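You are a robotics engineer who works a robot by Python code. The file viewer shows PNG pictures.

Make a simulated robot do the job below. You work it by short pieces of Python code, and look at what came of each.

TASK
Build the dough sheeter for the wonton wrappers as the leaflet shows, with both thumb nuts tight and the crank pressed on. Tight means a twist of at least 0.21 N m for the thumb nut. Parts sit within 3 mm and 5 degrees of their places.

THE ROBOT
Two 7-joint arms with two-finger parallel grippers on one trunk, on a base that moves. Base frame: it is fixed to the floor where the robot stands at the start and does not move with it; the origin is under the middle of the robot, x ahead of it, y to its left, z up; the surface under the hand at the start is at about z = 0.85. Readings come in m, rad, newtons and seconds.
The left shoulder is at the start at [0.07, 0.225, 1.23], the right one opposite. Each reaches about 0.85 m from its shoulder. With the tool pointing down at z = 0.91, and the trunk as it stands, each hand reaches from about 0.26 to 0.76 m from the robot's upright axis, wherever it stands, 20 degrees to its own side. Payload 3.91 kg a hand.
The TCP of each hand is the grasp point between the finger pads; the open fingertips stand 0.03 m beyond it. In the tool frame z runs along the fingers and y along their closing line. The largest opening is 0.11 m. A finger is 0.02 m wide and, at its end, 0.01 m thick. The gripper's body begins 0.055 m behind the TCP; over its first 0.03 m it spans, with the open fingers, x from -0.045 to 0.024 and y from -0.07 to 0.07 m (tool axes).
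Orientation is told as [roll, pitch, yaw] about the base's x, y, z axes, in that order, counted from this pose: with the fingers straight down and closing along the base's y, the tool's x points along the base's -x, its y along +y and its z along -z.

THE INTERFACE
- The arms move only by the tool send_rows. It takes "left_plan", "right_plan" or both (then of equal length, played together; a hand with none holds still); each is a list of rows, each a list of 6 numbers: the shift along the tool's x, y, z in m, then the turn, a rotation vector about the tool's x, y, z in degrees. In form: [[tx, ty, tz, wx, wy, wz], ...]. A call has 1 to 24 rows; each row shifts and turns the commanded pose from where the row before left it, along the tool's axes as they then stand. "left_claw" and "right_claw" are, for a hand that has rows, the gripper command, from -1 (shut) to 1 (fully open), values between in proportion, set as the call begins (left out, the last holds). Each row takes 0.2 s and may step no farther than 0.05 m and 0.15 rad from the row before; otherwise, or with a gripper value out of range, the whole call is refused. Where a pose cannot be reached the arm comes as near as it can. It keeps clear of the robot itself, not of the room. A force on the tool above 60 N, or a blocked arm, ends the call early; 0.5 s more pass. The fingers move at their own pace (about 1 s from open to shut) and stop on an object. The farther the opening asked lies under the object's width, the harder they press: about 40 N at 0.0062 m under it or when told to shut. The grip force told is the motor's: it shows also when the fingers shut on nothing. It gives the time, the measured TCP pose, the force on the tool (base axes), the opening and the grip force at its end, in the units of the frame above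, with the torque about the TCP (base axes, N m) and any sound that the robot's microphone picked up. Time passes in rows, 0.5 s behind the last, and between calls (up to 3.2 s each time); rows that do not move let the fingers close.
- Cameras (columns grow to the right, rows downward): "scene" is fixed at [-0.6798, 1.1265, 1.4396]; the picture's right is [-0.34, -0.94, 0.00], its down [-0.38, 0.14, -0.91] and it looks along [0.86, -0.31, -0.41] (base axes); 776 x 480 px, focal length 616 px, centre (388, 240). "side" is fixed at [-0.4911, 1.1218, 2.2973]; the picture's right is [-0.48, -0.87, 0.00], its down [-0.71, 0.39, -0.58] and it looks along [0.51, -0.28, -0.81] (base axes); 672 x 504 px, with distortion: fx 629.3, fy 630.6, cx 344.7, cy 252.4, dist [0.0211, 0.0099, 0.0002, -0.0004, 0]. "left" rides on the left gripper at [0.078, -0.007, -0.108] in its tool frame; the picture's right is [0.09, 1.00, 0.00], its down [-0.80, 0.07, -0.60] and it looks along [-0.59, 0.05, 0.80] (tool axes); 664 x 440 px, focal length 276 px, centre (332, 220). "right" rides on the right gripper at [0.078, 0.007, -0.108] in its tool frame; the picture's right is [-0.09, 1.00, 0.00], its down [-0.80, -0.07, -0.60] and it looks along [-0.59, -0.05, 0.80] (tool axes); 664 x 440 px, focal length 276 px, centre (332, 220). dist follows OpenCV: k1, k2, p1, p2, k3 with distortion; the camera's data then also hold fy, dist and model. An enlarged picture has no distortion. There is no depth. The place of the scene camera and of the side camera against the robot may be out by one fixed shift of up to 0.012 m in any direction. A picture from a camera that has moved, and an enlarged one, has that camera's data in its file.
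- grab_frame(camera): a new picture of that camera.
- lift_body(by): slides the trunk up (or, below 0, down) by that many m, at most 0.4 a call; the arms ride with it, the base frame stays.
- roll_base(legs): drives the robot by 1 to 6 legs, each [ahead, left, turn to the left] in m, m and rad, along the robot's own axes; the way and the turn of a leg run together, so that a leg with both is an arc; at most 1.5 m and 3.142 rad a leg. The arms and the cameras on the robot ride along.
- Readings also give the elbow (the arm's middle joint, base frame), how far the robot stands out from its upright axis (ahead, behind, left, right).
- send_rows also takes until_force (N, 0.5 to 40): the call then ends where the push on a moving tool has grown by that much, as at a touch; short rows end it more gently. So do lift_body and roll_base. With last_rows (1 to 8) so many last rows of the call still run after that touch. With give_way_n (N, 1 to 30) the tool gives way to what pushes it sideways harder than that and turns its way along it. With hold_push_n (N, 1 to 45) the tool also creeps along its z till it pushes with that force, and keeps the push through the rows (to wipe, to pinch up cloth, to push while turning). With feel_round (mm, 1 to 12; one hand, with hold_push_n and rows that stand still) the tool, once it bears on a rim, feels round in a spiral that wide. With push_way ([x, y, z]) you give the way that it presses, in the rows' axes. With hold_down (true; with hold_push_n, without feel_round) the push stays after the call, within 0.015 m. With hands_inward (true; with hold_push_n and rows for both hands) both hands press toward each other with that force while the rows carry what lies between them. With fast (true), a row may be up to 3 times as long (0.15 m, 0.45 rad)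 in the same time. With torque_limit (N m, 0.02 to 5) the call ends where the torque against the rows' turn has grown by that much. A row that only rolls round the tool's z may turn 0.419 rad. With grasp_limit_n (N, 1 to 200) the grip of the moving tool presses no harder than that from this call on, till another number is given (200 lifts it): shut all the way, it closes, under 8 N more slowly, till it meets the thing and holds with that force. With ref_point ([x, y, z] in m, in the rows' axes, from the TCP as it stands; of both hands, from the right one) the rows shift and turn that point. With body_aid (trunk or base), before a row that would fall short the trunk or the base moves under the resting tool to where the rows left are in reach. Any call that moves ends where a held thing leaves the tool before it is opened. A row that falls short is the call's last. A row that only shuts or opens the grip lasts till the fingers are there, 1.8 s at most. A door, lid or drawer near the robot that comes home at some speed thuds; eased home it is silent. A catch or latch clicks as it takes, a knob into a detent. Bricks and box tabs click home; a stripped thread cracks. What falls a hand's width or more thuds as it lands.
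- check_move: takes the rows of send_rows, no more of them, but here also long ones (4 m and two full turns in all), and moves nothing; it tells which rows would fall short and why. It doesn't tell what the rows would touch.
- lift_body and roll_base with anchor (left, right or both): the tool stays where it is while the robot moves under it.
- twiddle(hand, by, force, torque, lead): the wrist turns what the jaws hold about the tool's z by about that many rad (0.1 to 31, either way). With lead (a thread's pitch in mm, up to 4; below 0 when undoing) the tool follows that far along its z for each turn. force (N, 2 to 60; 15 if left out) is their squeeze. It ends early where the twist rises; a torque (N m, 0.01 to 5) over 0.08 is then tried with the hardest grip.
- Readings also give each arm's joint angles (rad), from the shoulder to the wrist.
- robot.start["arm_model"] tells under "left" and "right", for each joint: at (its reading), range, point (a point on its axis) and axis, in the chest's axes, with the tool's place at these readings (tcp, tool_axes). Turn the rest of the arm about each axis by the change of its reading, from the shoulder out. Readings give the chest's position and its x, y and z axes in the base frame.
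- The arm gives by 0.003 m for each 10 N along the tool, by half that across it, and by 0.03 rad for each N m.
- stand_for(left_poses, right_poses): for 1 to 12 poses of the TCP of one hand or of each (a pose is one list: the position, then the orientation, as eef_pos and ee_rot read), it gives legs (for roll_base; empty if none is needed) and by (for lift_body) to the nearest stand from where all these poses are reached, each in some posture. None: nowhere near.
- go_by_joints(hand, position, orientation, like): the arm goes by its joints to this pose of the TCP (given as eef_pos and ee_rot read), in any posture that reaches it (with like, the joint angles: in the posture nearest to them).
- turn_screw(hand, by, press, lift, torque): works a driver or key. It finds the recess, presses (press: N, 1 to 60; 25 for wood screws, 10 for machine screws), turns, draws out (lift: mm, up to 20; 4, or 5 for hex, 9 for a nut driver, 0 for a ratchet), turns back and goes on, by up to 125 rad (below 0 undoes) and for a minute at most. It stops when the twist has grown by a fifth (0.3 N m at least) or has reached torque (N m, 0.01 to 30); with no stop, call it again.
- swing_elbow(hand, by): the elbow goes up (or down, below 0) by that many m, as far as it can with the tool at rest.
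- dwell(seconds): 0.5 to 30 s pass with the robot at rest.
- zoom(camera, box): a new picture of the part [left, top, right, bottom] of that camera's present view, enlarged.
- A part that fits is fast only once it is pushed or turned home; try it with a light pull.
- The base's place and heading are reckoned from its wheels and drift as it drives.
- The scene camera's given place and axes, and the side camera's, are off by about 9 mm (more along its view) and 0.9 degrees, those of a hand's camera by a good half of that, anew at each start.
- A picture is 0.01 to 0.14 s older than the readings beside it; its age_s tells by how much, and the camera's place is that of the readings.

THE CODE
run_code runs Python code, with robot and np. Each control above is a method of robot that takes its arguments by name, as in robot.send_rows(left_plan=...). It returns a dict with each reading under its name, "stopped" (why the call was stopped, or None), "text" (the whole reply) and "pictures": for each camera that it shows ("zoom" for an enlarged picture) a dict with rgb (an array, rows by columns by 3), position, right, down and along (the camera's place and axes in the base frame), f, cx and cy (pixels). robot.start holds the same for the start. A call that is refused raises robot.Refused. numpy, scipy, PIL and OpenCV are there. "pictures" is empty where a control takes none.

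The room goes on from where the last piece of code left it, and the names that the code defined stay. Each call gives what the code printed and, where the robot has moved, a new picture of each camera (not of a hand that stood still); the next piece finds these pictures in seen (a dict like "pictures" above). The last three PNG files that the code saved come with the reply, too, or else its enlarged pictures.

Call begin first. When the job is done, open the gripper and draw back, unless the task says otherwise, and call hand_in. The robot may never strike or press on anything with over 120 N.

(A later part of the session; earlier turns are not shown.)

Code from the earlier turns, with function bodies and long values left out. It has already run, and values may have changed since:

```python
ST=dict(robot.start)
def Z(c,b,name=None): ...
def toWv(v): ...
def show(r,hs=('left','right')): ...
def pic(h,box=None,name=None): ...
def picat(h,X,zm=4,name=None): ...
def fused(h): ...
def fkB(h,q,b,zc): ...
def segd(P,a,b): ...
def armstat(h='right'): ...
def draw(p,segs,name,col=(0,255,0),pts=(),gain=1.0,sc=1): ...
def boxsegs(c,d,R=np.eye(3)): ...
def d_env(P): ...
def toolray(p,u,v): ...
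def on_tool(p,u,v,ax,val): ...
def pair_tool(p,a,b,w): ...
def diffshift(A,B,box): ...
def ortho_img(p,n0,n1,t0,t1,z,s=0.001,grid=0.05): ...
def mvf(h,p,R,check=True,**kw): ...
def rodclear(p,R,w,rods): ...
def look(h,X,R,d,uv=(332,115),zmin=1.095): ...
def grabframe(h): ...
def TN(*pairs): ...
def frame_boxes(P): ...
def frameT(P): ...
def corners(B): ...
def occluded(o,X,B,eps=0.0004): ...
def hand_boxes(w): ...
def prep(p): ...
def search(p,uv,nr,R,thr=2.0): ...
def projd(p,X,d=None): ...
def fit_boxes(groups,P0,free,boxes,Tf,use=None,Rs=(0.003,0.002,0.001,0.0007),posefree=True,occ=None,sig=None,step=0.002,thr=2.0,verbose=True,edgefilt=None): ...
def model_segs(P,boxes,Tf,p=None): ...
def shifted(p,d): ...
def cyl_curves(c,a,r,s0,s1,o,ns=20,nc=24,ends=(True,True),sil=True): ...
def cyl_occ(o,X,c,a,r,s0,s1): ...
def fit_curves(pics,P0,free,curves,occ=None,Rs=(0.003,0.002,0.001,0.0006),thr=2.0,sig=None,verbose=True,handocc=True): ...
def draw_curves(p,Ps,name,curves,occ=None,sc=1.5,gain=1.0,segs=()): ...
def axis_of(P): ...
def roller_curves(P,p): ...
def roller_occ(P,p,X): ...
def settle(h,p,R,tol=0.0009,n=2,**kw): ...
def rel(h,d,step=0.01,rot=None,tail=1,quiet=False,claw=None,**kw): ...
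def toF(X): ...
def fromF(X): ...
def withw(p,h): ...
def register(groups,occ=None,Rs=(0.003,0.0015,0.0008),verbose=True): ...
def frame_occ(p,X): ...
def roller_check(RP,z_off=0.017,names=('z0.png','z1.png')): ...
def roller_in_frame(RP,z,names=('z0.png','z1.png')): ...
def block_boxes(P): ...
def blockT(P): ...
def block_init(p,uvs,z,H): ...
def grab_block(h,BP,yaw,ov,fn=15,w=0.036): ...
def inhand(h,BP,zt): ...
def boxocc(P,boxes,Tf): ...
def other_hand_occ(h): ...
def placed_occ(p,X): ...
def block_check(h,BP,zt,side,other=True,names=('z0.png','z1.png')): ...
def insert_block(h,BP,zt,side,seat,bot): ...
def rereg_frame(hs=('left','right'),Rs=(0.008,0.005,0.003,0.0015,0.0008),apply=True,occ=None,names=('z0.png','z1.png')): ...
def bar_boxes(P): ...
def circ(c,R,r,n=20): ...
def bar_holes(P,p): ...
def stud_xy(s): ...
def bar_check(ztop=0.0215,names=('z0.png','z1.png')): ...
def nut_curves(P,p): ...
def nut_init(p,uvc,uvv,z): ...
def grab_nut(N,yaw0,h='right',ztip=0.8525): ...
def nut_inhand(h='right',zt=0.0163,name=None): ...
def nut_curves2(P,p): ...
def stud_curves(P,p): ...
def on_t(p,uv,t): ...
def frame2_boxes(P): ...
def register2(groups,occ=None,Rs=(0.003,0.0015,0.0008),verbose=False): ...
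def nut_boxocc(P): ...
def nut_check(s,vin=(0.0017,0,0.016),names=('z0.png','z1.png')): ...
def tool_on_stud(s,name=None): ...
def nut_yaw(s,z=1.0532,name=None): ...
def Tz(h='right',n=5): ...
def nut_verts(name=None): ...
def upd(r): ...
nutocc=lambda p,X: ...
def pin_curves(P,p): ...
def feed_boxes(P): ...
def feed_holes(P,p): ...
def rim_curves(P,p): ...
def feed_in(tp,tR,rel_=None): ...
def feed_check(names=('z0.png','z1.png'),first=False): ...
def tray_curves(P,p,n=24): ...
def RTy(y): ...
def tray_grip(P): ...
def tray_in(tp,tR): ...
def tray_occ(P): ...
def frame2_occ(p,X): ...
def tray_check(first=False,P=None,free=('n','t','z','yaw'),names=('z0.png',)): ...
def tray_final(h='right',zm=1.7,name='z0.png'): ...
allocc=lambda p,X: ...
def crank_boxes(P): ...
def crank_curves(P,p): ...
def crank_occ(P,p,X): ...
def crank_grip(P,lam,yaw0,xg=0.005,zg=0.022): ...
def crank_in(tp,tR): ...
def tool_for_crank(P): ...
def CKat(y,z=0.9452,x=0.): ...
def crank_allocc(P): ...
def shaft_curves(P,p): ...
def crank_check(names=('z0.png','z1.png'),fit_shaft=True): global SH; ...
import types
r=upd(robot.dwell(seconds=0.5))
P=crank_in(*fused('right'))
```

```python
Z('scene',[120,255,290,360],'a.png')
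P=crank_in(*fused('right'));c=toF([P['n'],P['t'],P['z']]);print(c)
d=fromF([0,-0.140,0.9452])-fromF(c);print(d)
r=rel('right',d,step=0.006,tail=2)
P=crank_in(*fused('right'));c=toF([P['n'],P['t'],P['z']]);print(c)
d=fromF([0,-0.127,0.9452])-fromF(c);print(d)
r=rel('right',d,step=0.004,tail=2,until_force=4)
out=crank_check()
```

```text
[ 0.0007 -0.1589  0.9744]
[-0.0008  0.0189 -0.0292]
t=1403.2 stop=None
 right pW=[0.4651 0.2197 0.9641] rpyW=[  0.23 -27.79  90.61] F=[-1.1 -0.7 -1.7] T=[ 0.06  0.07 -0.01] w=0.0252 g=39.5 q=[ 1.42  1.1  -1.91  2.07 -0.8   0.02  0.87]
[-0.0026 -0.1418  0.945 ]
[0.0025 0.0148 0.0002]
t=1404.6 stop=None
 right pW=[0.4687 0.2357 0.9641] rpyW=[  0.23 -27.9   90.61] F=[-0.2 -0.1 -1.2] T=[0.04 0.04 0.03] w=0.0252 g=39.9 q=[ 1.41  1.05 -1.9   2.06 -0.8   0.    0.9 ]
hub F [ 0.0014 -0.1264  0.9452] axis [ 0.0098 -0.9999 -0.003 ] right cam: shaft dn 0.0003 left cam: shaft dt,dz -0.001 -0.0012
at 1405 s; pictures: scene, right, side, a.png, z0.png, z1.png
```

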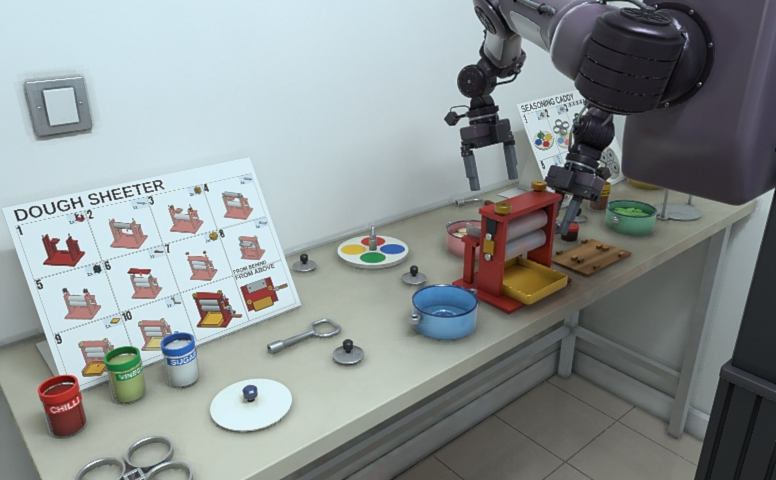

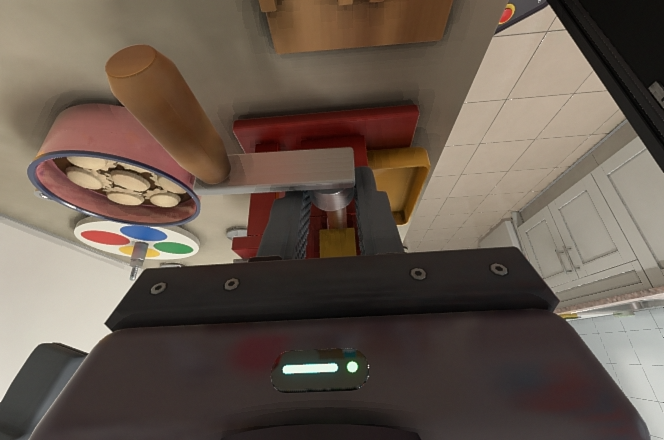

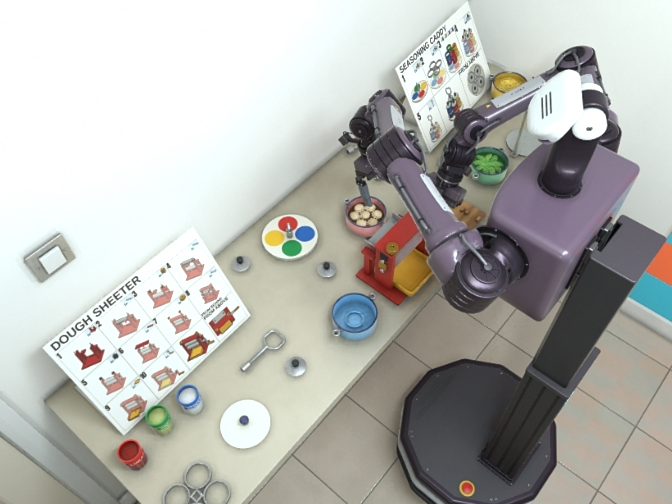

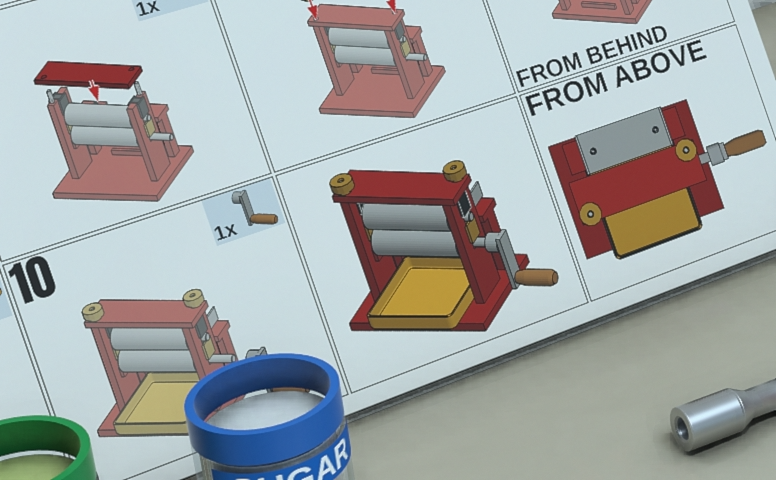

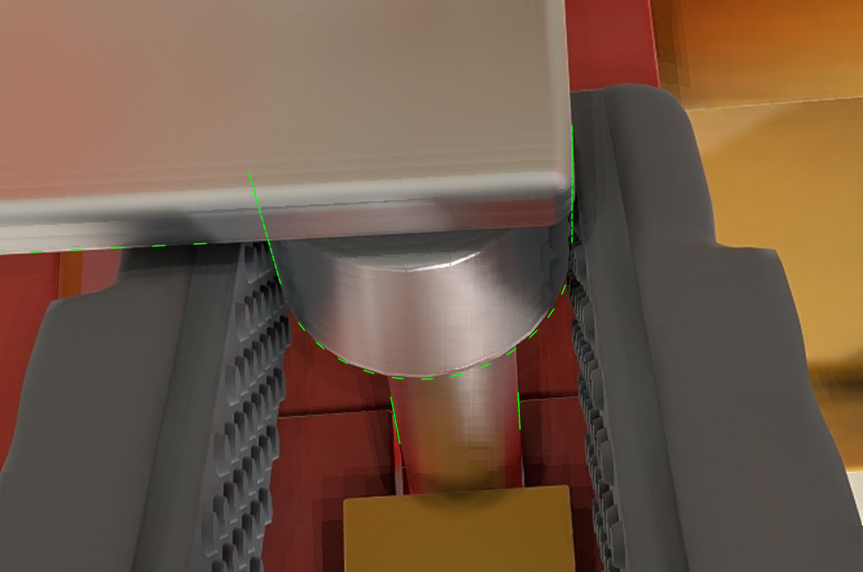

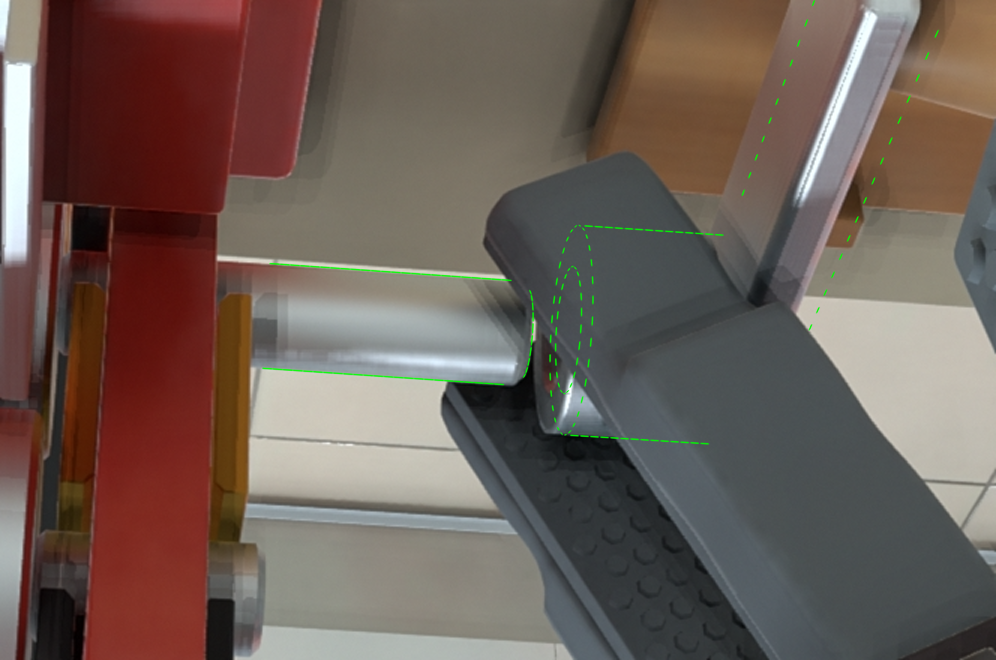

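```python
def hubF():
    P=crank_in(*fused('right'));return toF([P['n'],P['t'],P['z']])
def Fm(n=1.0):
    r=upd(robot.dwell(seconds=n));return toWv(r['left_force']),toWv(r['right_force']),toWv(r['left_wrist_torque']),toWv(r['right_wrist_torque'])
FR0=Fm();print(FR0)
r=rel('right',[-0.0011,0.001,0],step=0.002,tail=2,quiet=True);print(hubF(),Fm()[1]-FR0[1])
for i in range(5):
    r=rel('right',[0,0.0015,0],step=0.002,tail=1,quiet=True,until_force=5)
    f=Fm(0.6);print(i,r['stopped'],hubF(),(f[1]-FR0[1]).round(2),(f[3]-FR0[3]).round(3))
    if np.linalg.norm(f[1]-FR0[1])>3: break
out=crank_check()
```

```text
(array([ 0.2793, -0.3493,  0.1   ]), array([ 0.7263, -0.3354, -0.9   ]), array([-0.0307, -0.0189, -0.02  ]), array([0.0517, 0.0642, 0.    ]))
[ 0.0006 -0.1267  0.9454] [-1.1592  1.3062 -0.1   ]
0 None [ 0.0002 -0.1242  0.9457] [-0.34  0.93  0.2 ] [-0.039 -0.037  0.   ]
1 None [ 0.0004 -0.122   0.9459] [-0.8  -0.29  0.1 ] [-0.008 -0.018  0.   ]
2 stopped in row 2 (right hand): the force on the tool changed by as much as was asked; the commanded pose now lies on the row's line, as far along as the tool got [ 0.0006 -0.1219  0.9454] [-0.5   1.55  0.1 ] [ 0.01  -0.027 -0.03 ]
3 None [ 0.0003 -0.1217  0.9454] [-2.97 -0.94  1.1 ] [-0.049 -0.01   0.02 ]
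hub F [ 0.0003 -0.1217  0.9454] axis [ 0.0116 -0.9999 -0.0019] right cam: shaft dn 0.0003 left cam: shaft dt,dz -0.0 -0.0014
at 1413 s; pictures: scene, right, side, z0.png, z1.png
```

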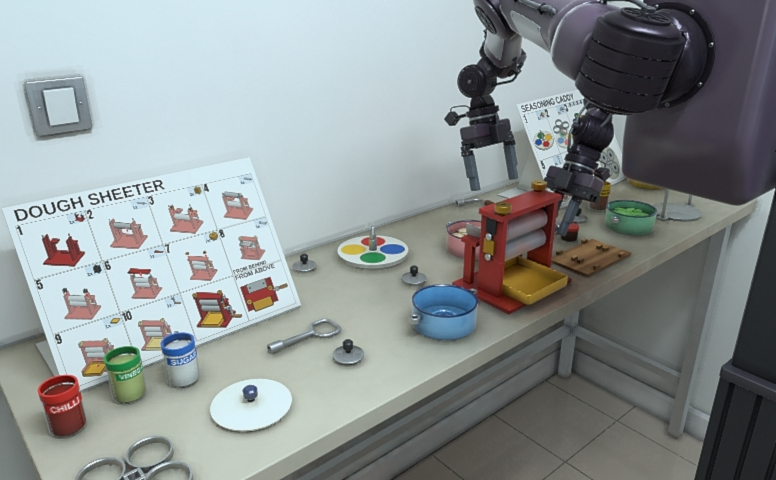

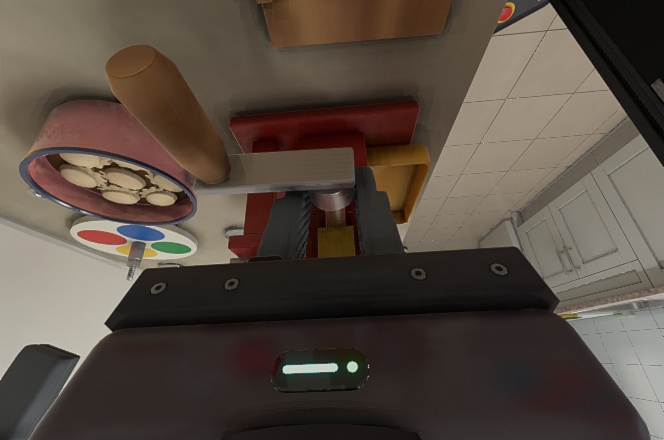

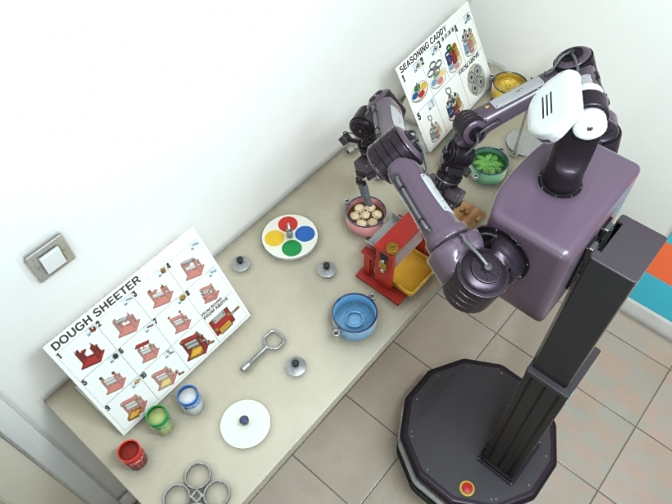

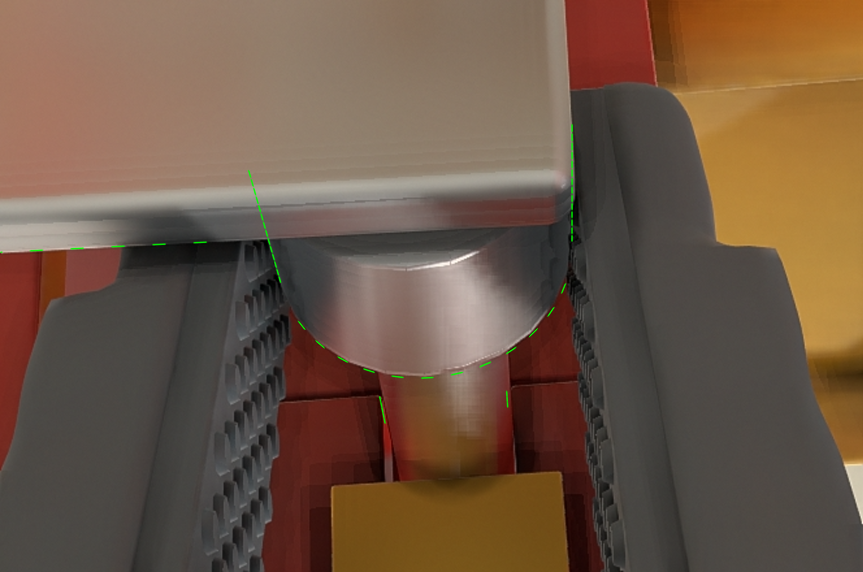

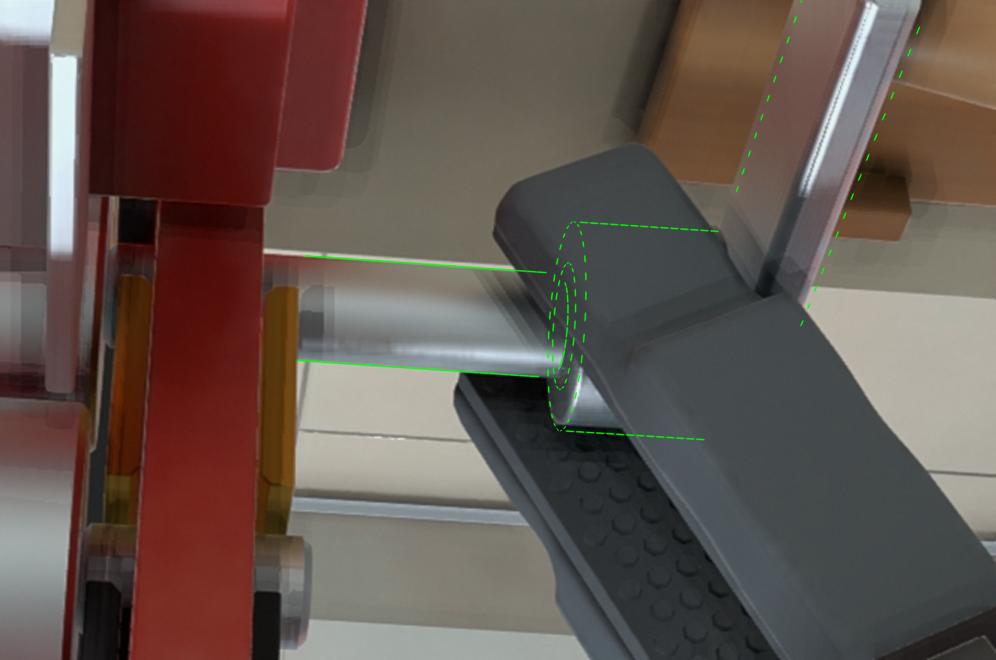

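```python
FR0=(FR0[0],np.array([0.0,0.0,-1.0]),FR0[2],np.array([0.03,0.05,0]))
for i in range(8):
    r=rel('right',[0,0.001,0],step=0.002,tail=1,quiet=True)
    f=Fm(1.0);df=f[1]-FR0[1];print(i,r['stopped'],hubF(),df.round(2),(f[3]-FR0[3]).round(3))
    if np.linalg.norm(df)>7: break
out=crank_check()
```

```text
0 None [ 0.001  -0.1202  0.9456] [ 0.55 -0.48  0.  ] [0.008 0.009 0.   ]
1 None [ 0.0001 -0.1183  0.9455] [ 0.93  0.34 -0.2 ] [-0.01   0.018 -0.03 ]
2 None [ 0.0001 -0.1183  0.9455] [ 0.75  0.43 -0.5 ] [ 0.041 -0.016 -0.01 ]
3 None [ 0.0005 -0.1179  0.9455] [0.98 0.21 0.6 ] [ 0.018 -0.017 -0.03 ]
4 None [ 0.0005 -0.1164  0.9451] [ 0.33 -0.48 -0.5 ] [0.027 0.001 0.01 ]
5 None [ 0.0012 -0.1162  0.945 ] [-2.92 -1.08  0.6 ] [-0.006  0.027  0.03 ]
6 None [ 0.0013 -0.1144  0.9452] [-2.76 -0.49  0.  ] [-0.024  0.058 -0.01 ]
7 None [ 0.001  -0.1131  0.9457] [-1.95 -0.64  1.7 ] [ 0.013 -0.004  0.01 ]
hub F [ 0.001  -0.1131  0.9457] axis [ 0.0122 -0.9999 -0.0021] right cam: shaft dn 0.0 left cam: shaft dt,dz -0.0 -0.0007
at 1426 s; pictures: scene, right, side, z0.png, z1.png
```

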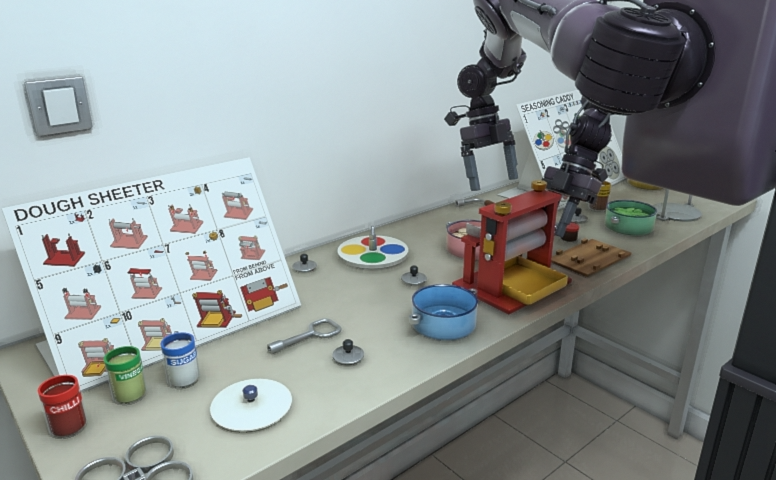

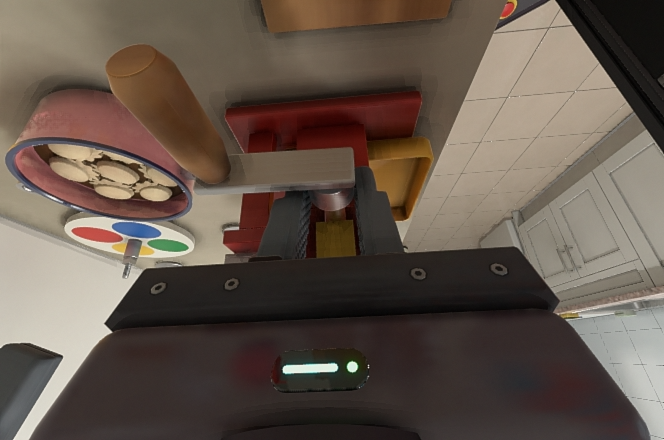

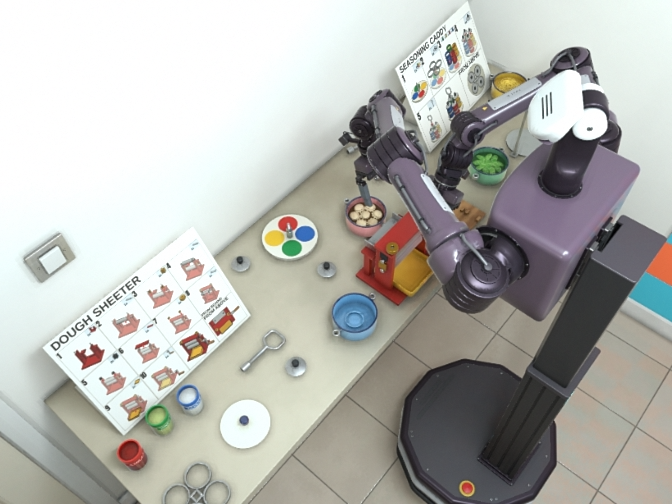

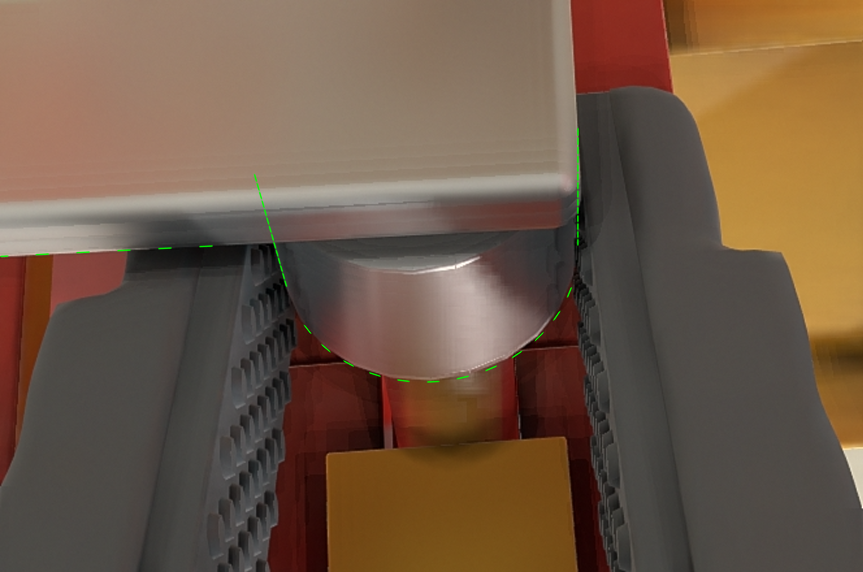

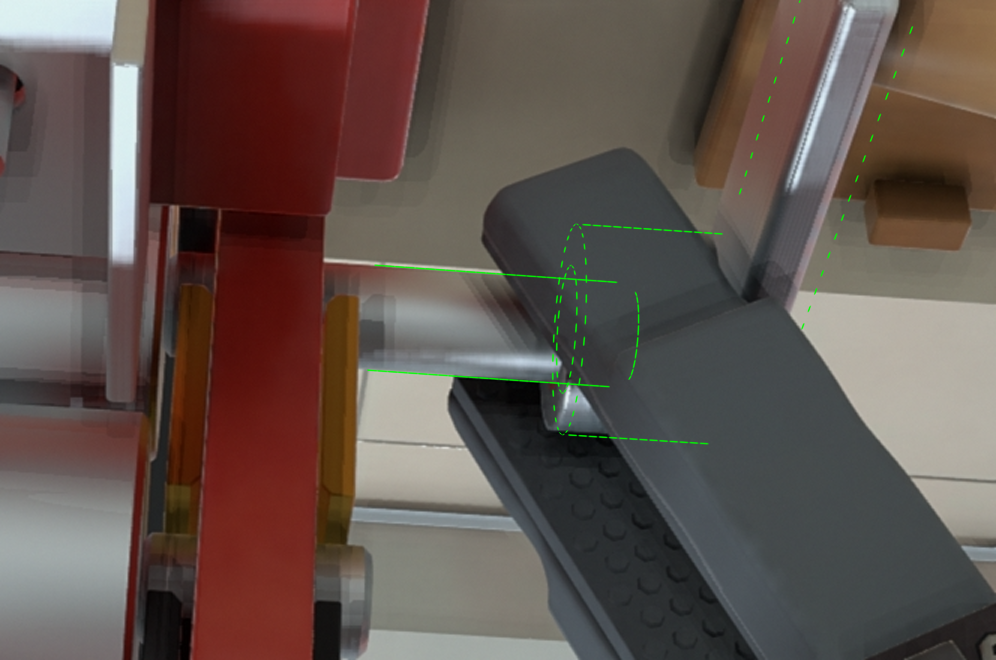

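```python
def step_in(dy=0.001,k=0.00015):
    f=Fm(0.8);df=f[1]-FR0[1]
    d=[np.clip(df[0]*k,-0.0006,0.0006),dy,np.clip(df[2]*k,-0.0006,0.0006)]
    r=rel('right',d,step=0.002,tail=1,quiet=True)
    f=Fm(1.0);df=f[1]-FR0[1];print(r['stopped'],hubF(),df.round(2),(f[3]-FR0[3]).round(3))
    return df
for i in range(12):
    df=step_in()
    if df[1]<-5 or np.linalg.norm(df)>8: break
out=crank_check()
```

```text
None [ 0.0012 -0.1117  0.9458] [-0.06  0.58  0.3 ] [0.004 0.    0.   ]
None [ 0.0011 -0.1107  0.9453] [-1.1  -0.48 -0.7 ] [ 0.027 -0.021  0.   ]
None [ 0.0007 -0.1103  0.9456] [-1.11 -0.26 -2.  ] [-0.024  0.035  0.   ]
None [ 0.0003 -0.1082  0.9461] [ 0.59 -0.16 -0.4 ] [ 0.    -0.009  0.01 ]
None [ 0.0001 -0.1071  0.9452] [ 1.16 -1.31  1.7 ] [-0.001  0.014  0.04 ]
None [-0.     -0.1058  0.945 ] [ 0.3   0.41 -0.2 ] [-0.024  0.035 -0.03 ]
None [ 0.0002 -0.106   0.9451] [-0.67 -0.02  0.1 ] [-0.015  0.031  0.01 ]
None [ 0.0003 -0.1049  0.9454] [-0.28  0.35 -0.1 ] [-0.01   0.018 -0.01 ]
  !! 1445.6 heard: snap
None [ 0.0002 -0.1052  0.9462] [-1.92 -2.97  1.9 ] [-0.145  0.058 -0.13 ]
None [ 0.0003 -0.1052  0.9462] [-1.81 -5.11  3.  ] [-0.101  0.06  -0.1  ]
hub F [ 0.0003 -0.1052  0.9462] axis [ 0.0066 -1.      0.002 ] right cam: shaft dn 0.0 left cam: shaft dt,dz -0.0 -0.0008
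at 1449 s; pictures: scene, right, side, z0.png, z1.png
```

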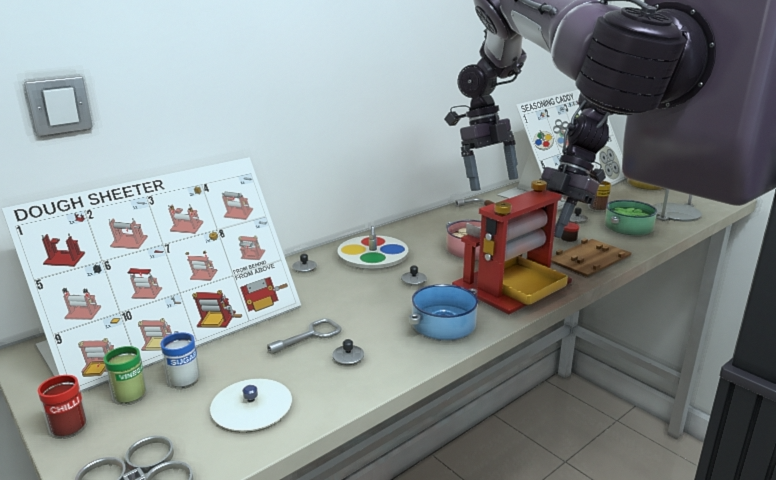

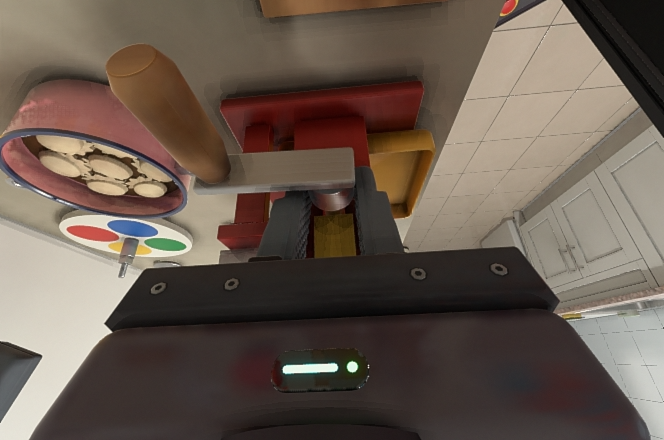

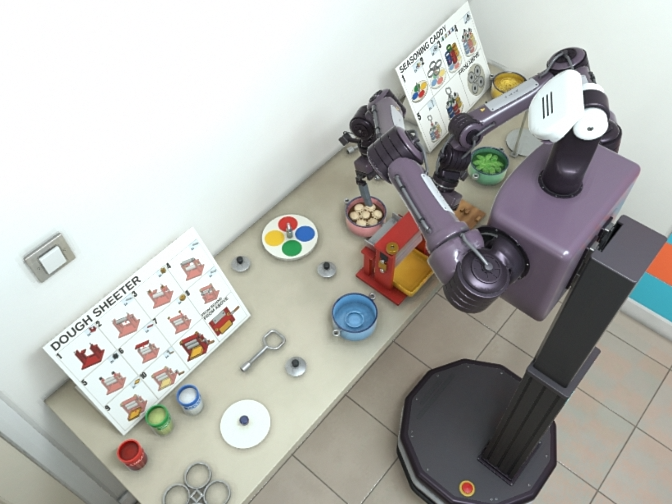

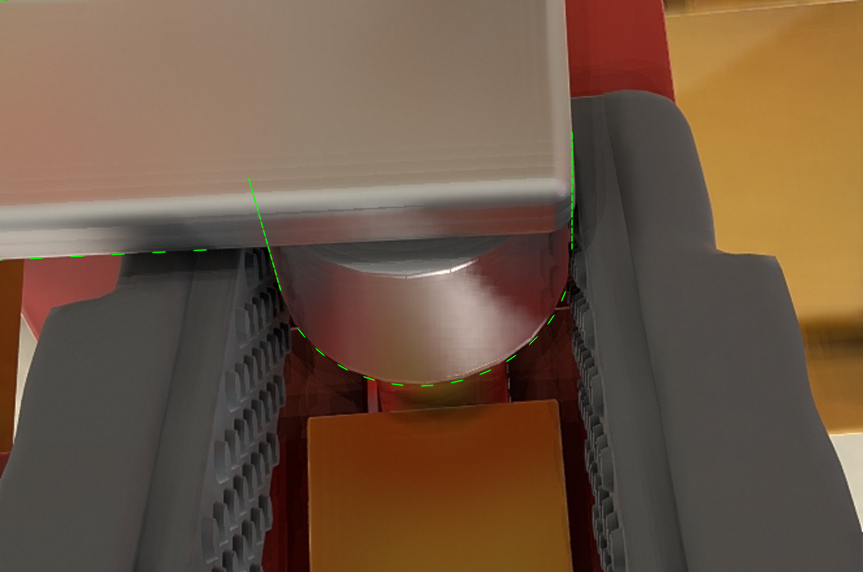

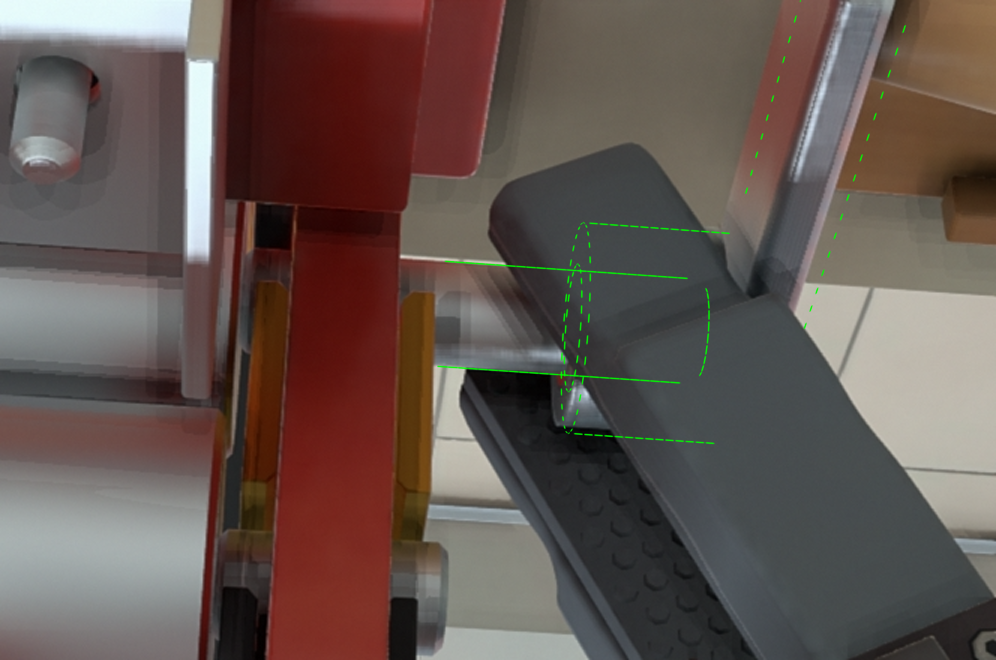

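```python
def leftshot(name=None):
    return withw(picat('left',fromF([0,-0.097,0.9452]),6,name),'left')
qa=leftshot('a.png')
for i in range(5):
    df=step_in(0.001)
    if df[1]<-11 or np.linalg.norm(df)>14: break
qb=leftshot('b.png')
```

```text
None [ 0.0003 -0.1051  0.9462] [-2.58 -7.73  4.3 ] [-0.024  0.058 -0.04 ]
None [ 0.     -0.1041  0.9459] [ 1.19 -8.15  0.5 ] [-0.126  0.005  0.02 ]
None [-0.     -0.1041  0.9459] [-1.22 -8.14  1.4 ] [-0.138 -0.022  0.   ]
None [ 0.0004 -0.1037  0.9456] [ -2.03 -12.5    1.9 ] [-0.143 -0.009  0.01 ]
at 1458 s; pictures: scene, side, a.png, b.png
```

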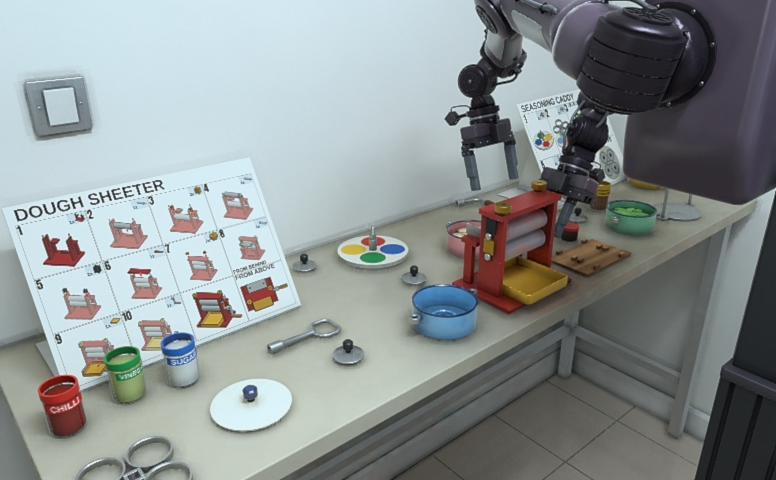

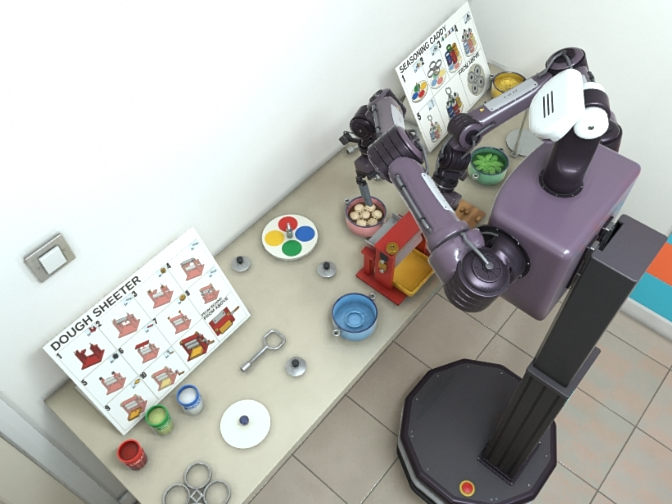

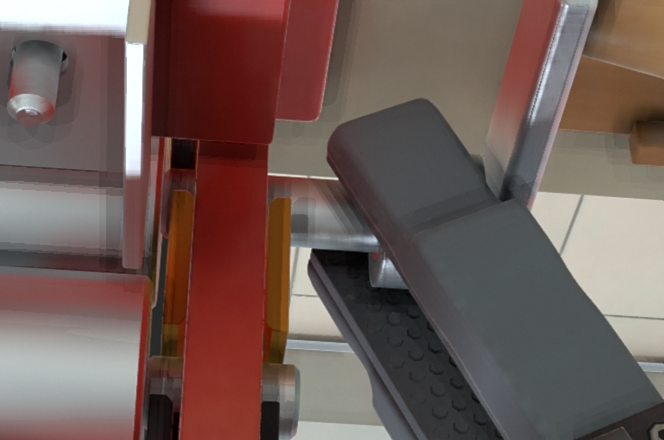

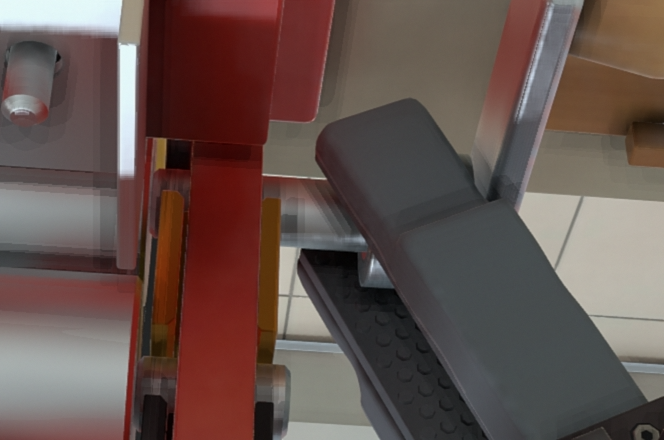

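```python
for i in range(14):
    df=step_in(-0.001)
    if df[1]>6.5 or np.linalg.norm(df)>14: break
qc=leftshot('c.png')
```

```text
None [ 0.0004 -0.1038  0.9456] [-2.39 -9.47  0.6 ] [-0.179  0.008  0.01 ]
None [ 0.0003 -0.1038  0.9456] [ 0.94 -5.61 -1.  ] [-0.216  0.025  0.04 ]
None [ 0.0004 -0.1038  0.9456] [-0.2  -4.97 -1.5 ] [-0.23   0.042 -0.01 ]
None [ 0.0005 -0.1042  0.9462] [ 0.91 -3.28 -0.8 ] [-0.193  0.003  0.02 ]
None [ 0.0002 -0.1042  0.9454] [ 1.23 -2.11  0.5 ] [-0.165 -0.032 -0.02 ]
None [ 0.0002 -0.1042  0.9454] [ 1.21 -3.09  0.6 ] [-0.147 -0.018 -0.03 ]
None [-0.0002 -0.1042  0.9454] [ 2.65  0.98 -3.  ] [-0.11  -0.079 -0.14 ]
None [-0.0003 -0.1043  0.9458] [ 2.82  4.2  -1.1 ] [-0.083 -0.07  -0.14 ]
None [ 0.0008 -0.1042  0.9457] [ 0.34  5.02 -1.2 ] [-0.014  0.009 -0.11 ]
None [ 0.0007 -0.1046  0.9457] [ 1.27  8.23 -1.  ] [ 0.01  -0.035 -0.14 ]
at 1482 s; pictures: scene, side, c.png
```

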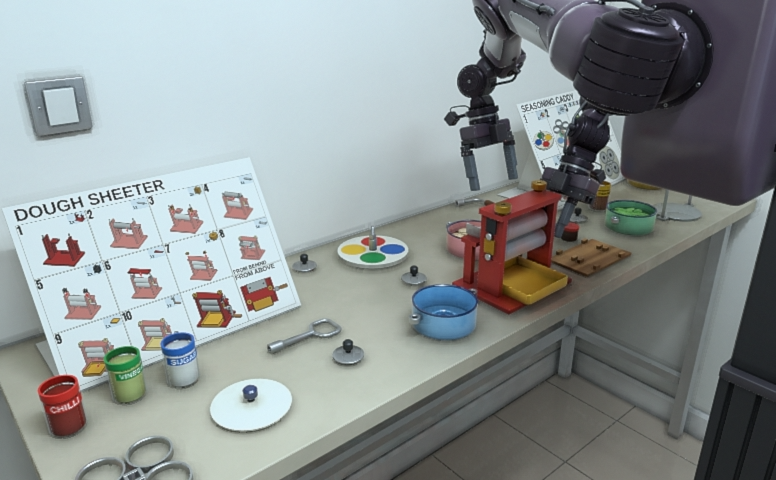

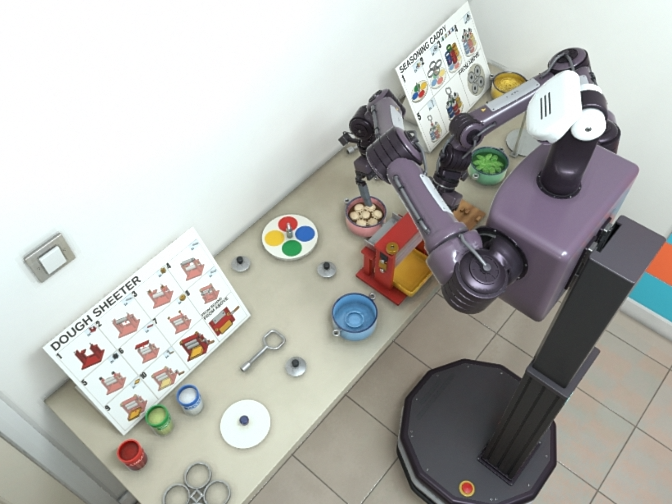

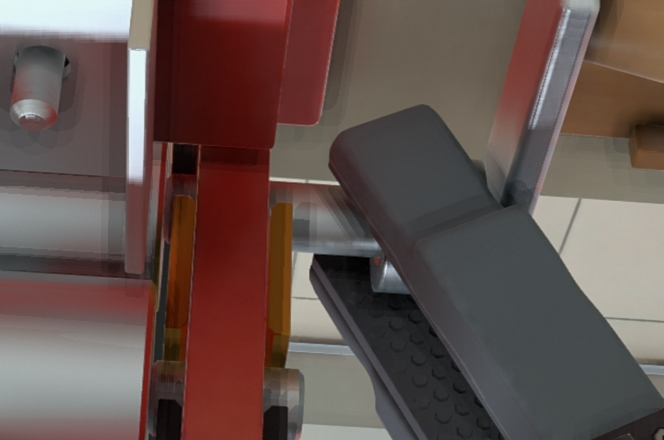

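```python
for i in range(6):
    df=step_in(0.001)
    if df[1]<1.5: break
qc=leftshot('c.png')
mvf('left',[0.60,0.306,1.11],None,tail=1,quiet=True)
mvf('left',[0.60,0.42,1.12],None,tail=1)
print(ST['right_elbow'] if 'right_elbow' in ST else [k for k in ST])
```

```text
None [ 0.0004 -0.1043  0.9452] [-0.2   6.48  0.7 ] [ 0.022 -0.008 -0.14 ]
None [ 0.0004 -0.1043  0.9452] [-0.28  3.21 -0.1 ] [ 0.078 -0.056 -0.1  ]
None [ 0.0004 -0.1043  0.9453] [-1.34  2.82  2.4 ] [ 0.083  0.052 -0.11 ]
None [ 0.0003 -0.1046  0.9447] [-0.92  0.87 -0.6 ] [ 0.057  0.042 -0.06 ]
t=1494.4 stop=None
 left pW=[0.5995 0.4197 1.1213] rpyW=[  -0.17  -17.99 -179.94] F=[-0.  -0.5  0.1] T=[-0.02 -0.01  0.03] w=0.1095 g=0.1 q=[ 2.06  0.03 -2.32  1.28 -1.16  0.96 -0.44]
  fused [0.5999 0.42   1.1203] err mm [-0.1 -0.   0.3] deg [-0.02  0.08  0.08]
[0.4276, 0.0957, 1.3065]
at 1494 s; pictures: scene, left, side, c.png
```

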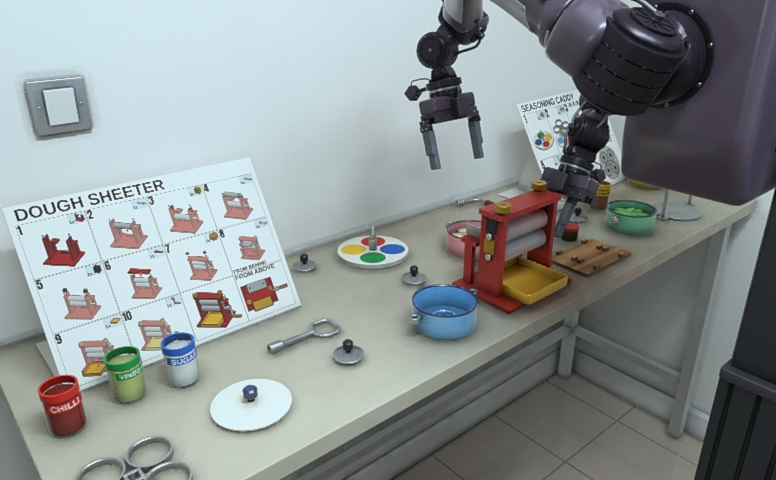

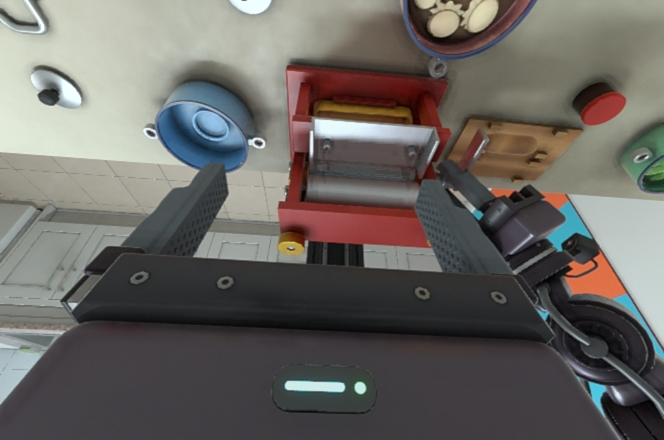

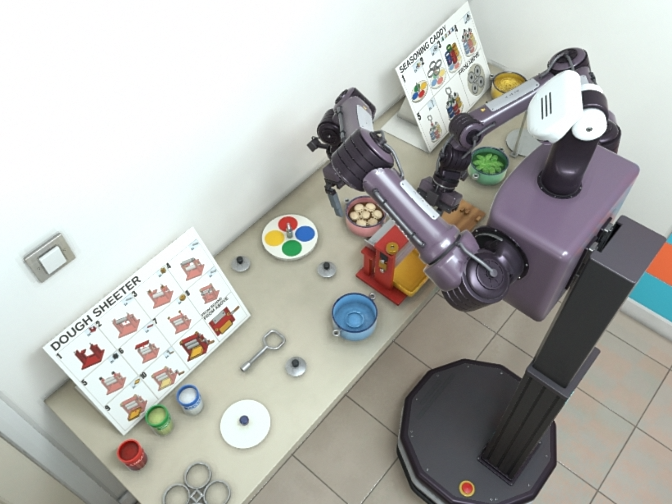

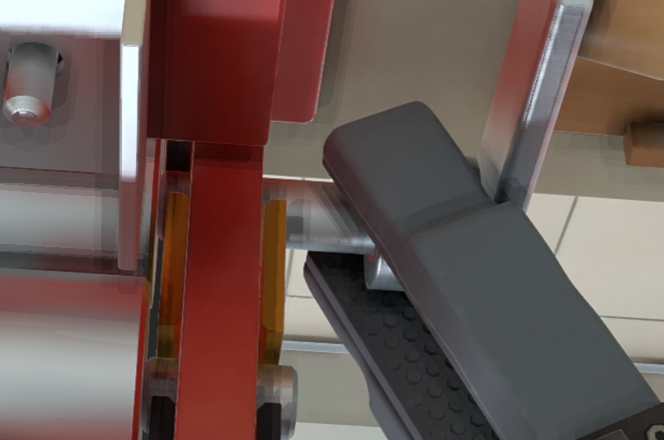

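```python
def turn_rows(deg,n):
    tp,tR=fused('right');P=crank_in(tp,tR);hub=np.array([P['n'],P['t'],P['z']])
    ax=fromF([0,1,0])-fromF([0,0,0])
    ref=tR.T@(hub-0.009*ax-tp);w=tR.T@ax*deg/n
    return [[0,0,0]+[float(x) for x in w]]*n,[float(x) for x in ref]
rows,ref=turn_rows(40,10);print(ref,rows[0])
try: print(robot.check_move(right_plan=rows,ref_point=ref)['text'])
except Exception as e: print(e)
def turn(deg,n,**kw):
    rows,ref=turn_rows(deg,n)
    r=upd(robot.send_rows(right_plan=rows+[[0]*6],ref_point=ref,**kw))
    f=Fm(1.0);P=crank_in(*fused('right'));Rm=blockT(P)[1]
    print(r['stopped'],hubF(),'F',(f[1]-FR0[1]).round(2),'T',(f[3]-FR0[3]).round(3),'arm dir',Rm[:,1].round(3),'ang',round(np.degrees(np.arctan2(-Rm[2,1],Rm[0,1])),1),np.array(ST['right_joint angles']).round(2))
    return f[1]-FR0[1],f[3]-FR0[3]
turn(2,2,torque_limit=0.3)
turn(2,2,torque_limit=0.3)
pic('right',None,'a.png')
```

```text
[0.006808866049437309, 0.00015271480380515688, 0.01871474671041062] [0, 0, 0, -3.534386974848762, -0.021516697925048903, 1.8728709896118914]
every row is in reach
None [-0.     -0.1043  0.9458] F [ 1.52 -1.47 -0.8 ] T [ 0.015 -0.049  0.02 ] arm dir [ 0.998  0.008 -0.063] ang 3.6 [ 1.39  0.98 -1.87  2.04 -0.82  0.    0.97]
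None [ 0.0001 -0.1046  0.9458] F [ 2.28 -2.93 -0.3 ] T [-0.052 -0.073 -0.24 ] arm dir [ 0.995  0.009 -0.096] ang 5.5 [ 1.39  0.96 -1.86  2.02 -0.84  0.04  0.99]
at 1498 s; pictures: scene, right, side, a.png
```

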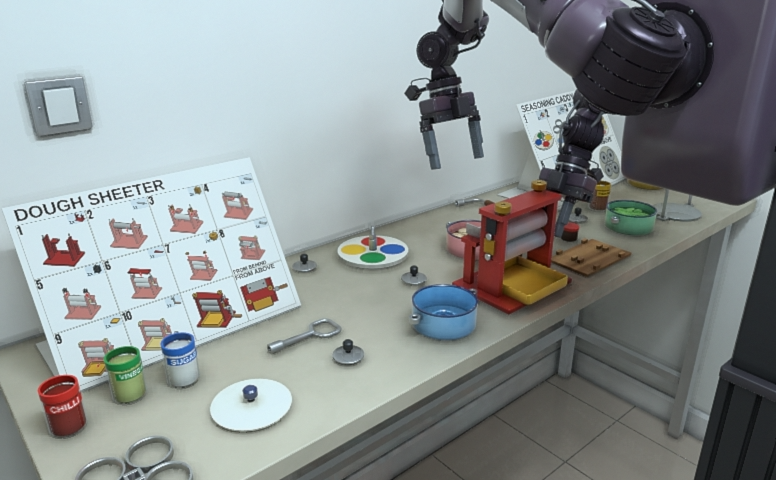

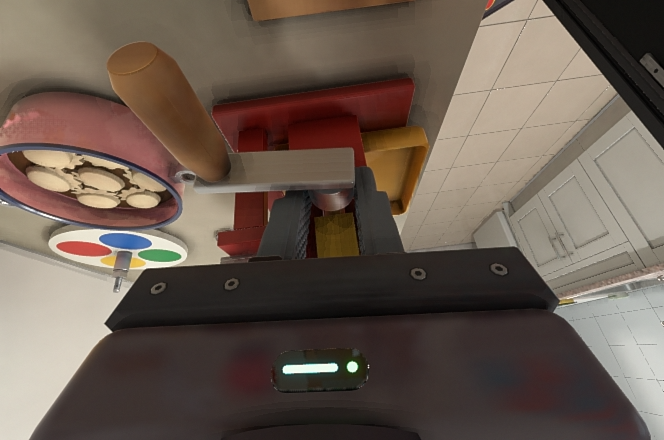

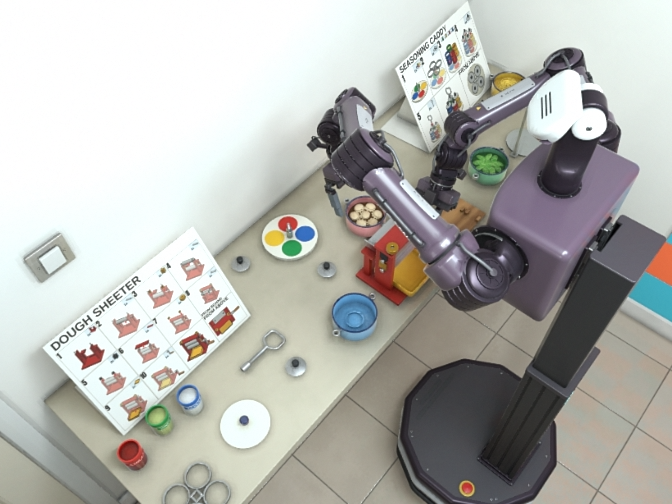

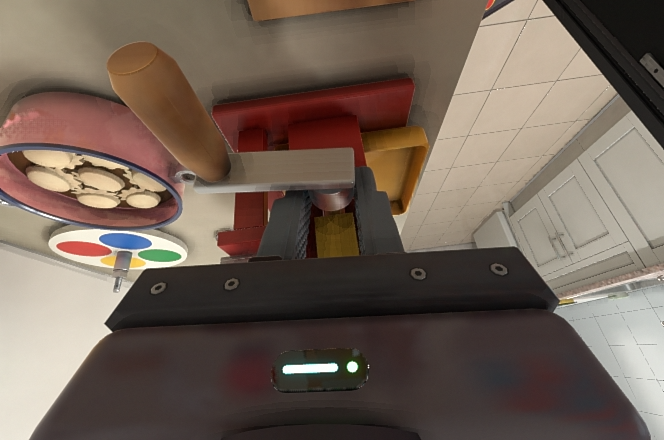

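```python
def relax(df,dT,k=0.00018,kr=0.9):
    d=np.clip(df*k,-0.0008,0.0008);rot=np.clip(dT*kr,-0.4,0.4);rot[1]=0
    rel('right',d,step=0.002,rot=rot,tail=1,quiet=True)
f=Fm(0.8);df,dT=f[1]-FR0[1],f[3]-FR0[3]
for i in range(10):
    relax(df,dT)
    df,dT=turn(4,3,torque_limit=0.5)
    if np.linalg.norm(df)>8 or np.linalg.norm(dT)>0.6: break
pic('right',None,'a.png')
```

```text
None [ 0.0002 -0.1039  0.9458] F [ 0.45 -1.64 -0.7 ] T [-0.021 -0.054 -0.06 ] arm dir [ 0.986  0.005 -0.168] ang 9.7 [ 1.4   0.93 -1.85  1.97 -0.88  0.12  1.01]
None [ 0.0002 -0.1042  0.9453] F [2.29 1.15 3.3 ] T [ 0.002 -0.076 -0.02 ] arm dir [ 0.973  0.004 -0.233] ang 13.5 [ 1.4   0.9  -1.84  1.92 -0.92  0.19  1.03]
None [ 0.0002 -0.1041  0.9458] F [ 3.25  0.59 -0.6 ] T [-0.015 -0.09   0.   ] arm dir [ 0.954  0.003 -0.299] ang 17.4 [ 1.4   0.87 -1.86  1.86 -0.94  0.26  1.04]
None [ 0.0004 -0.105   0.945 ] F [-4.63 -0.73  1.6 ] T [0.006 0.076 0.06 ] arm dir [ 0.925  0.01  -0.38 ] ang 22.3 [ 1.4   0.82 -1.86  1.77 -0.99  0.36  1.04]
None [ 0.0007 -0.104   0.9457] F [ 1.46  0.54 -4.4 ] T [ 0.017 -0.116 -0.1  ] arm dir [ 0.903  0.006 -0.43 ] ang 25.5 [ 1.4   0.79 -1.85  1.73 -1.02  0.42  1.04]
None [ 0.0011 -0.105   0.9457] F [-2.14 -3.2  -2.  ] T [ 0.041 -0.039  0.02 ] arm dir [ 0.867  0.007 -0.498] ang 29.9 [ 1.39  0.74 -1.86  1.66 -1.06  0.5   1.03]
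None [ 0.0018 -0.1046  0.9451] F [ 1.17 -1.53 -0.5 ] T [-0.003 -0.063  0.   ] arm dir [ 0.833  0.007 -0.553] ang 33.6 [ 1.39  0.7  -1.86  1.59 -1.1   0.57  1.02]
None [ 0.0011 -0.104   0.9467] F [-0.64  1.95  3.2 ] T [-0.017 -0.023 -0.01 ] arm dir [ 0.791  0.009 -0.612] ang 37.8 [ 1.38  0.66 -1.88  1.51 -1.14  0.65  1.  ]
None [ 0.0012 -0.1046  0.9455] F [1.68 0.54 4.1 ] T [-0.012 -0.058  0.02 ] arm dir [ 0.748  0.005 -0.664] ang 41.6 [ 1.38  0.61 -1.9   1.44 -1.18  0.73  0.98]
None [ 0.0013 -0.105   0.9455] F [ 2.17  0.87 -0.7 ] T [-0.019 -0.121  0.   ] arm dir [ 0.699  0.007 -0.715] ang 45.6 [ 1.38  0.56 -1.92  1.35 -1.23  0.81  0.95]
at 1524 s; pictures: scene, right, side, a.png
```

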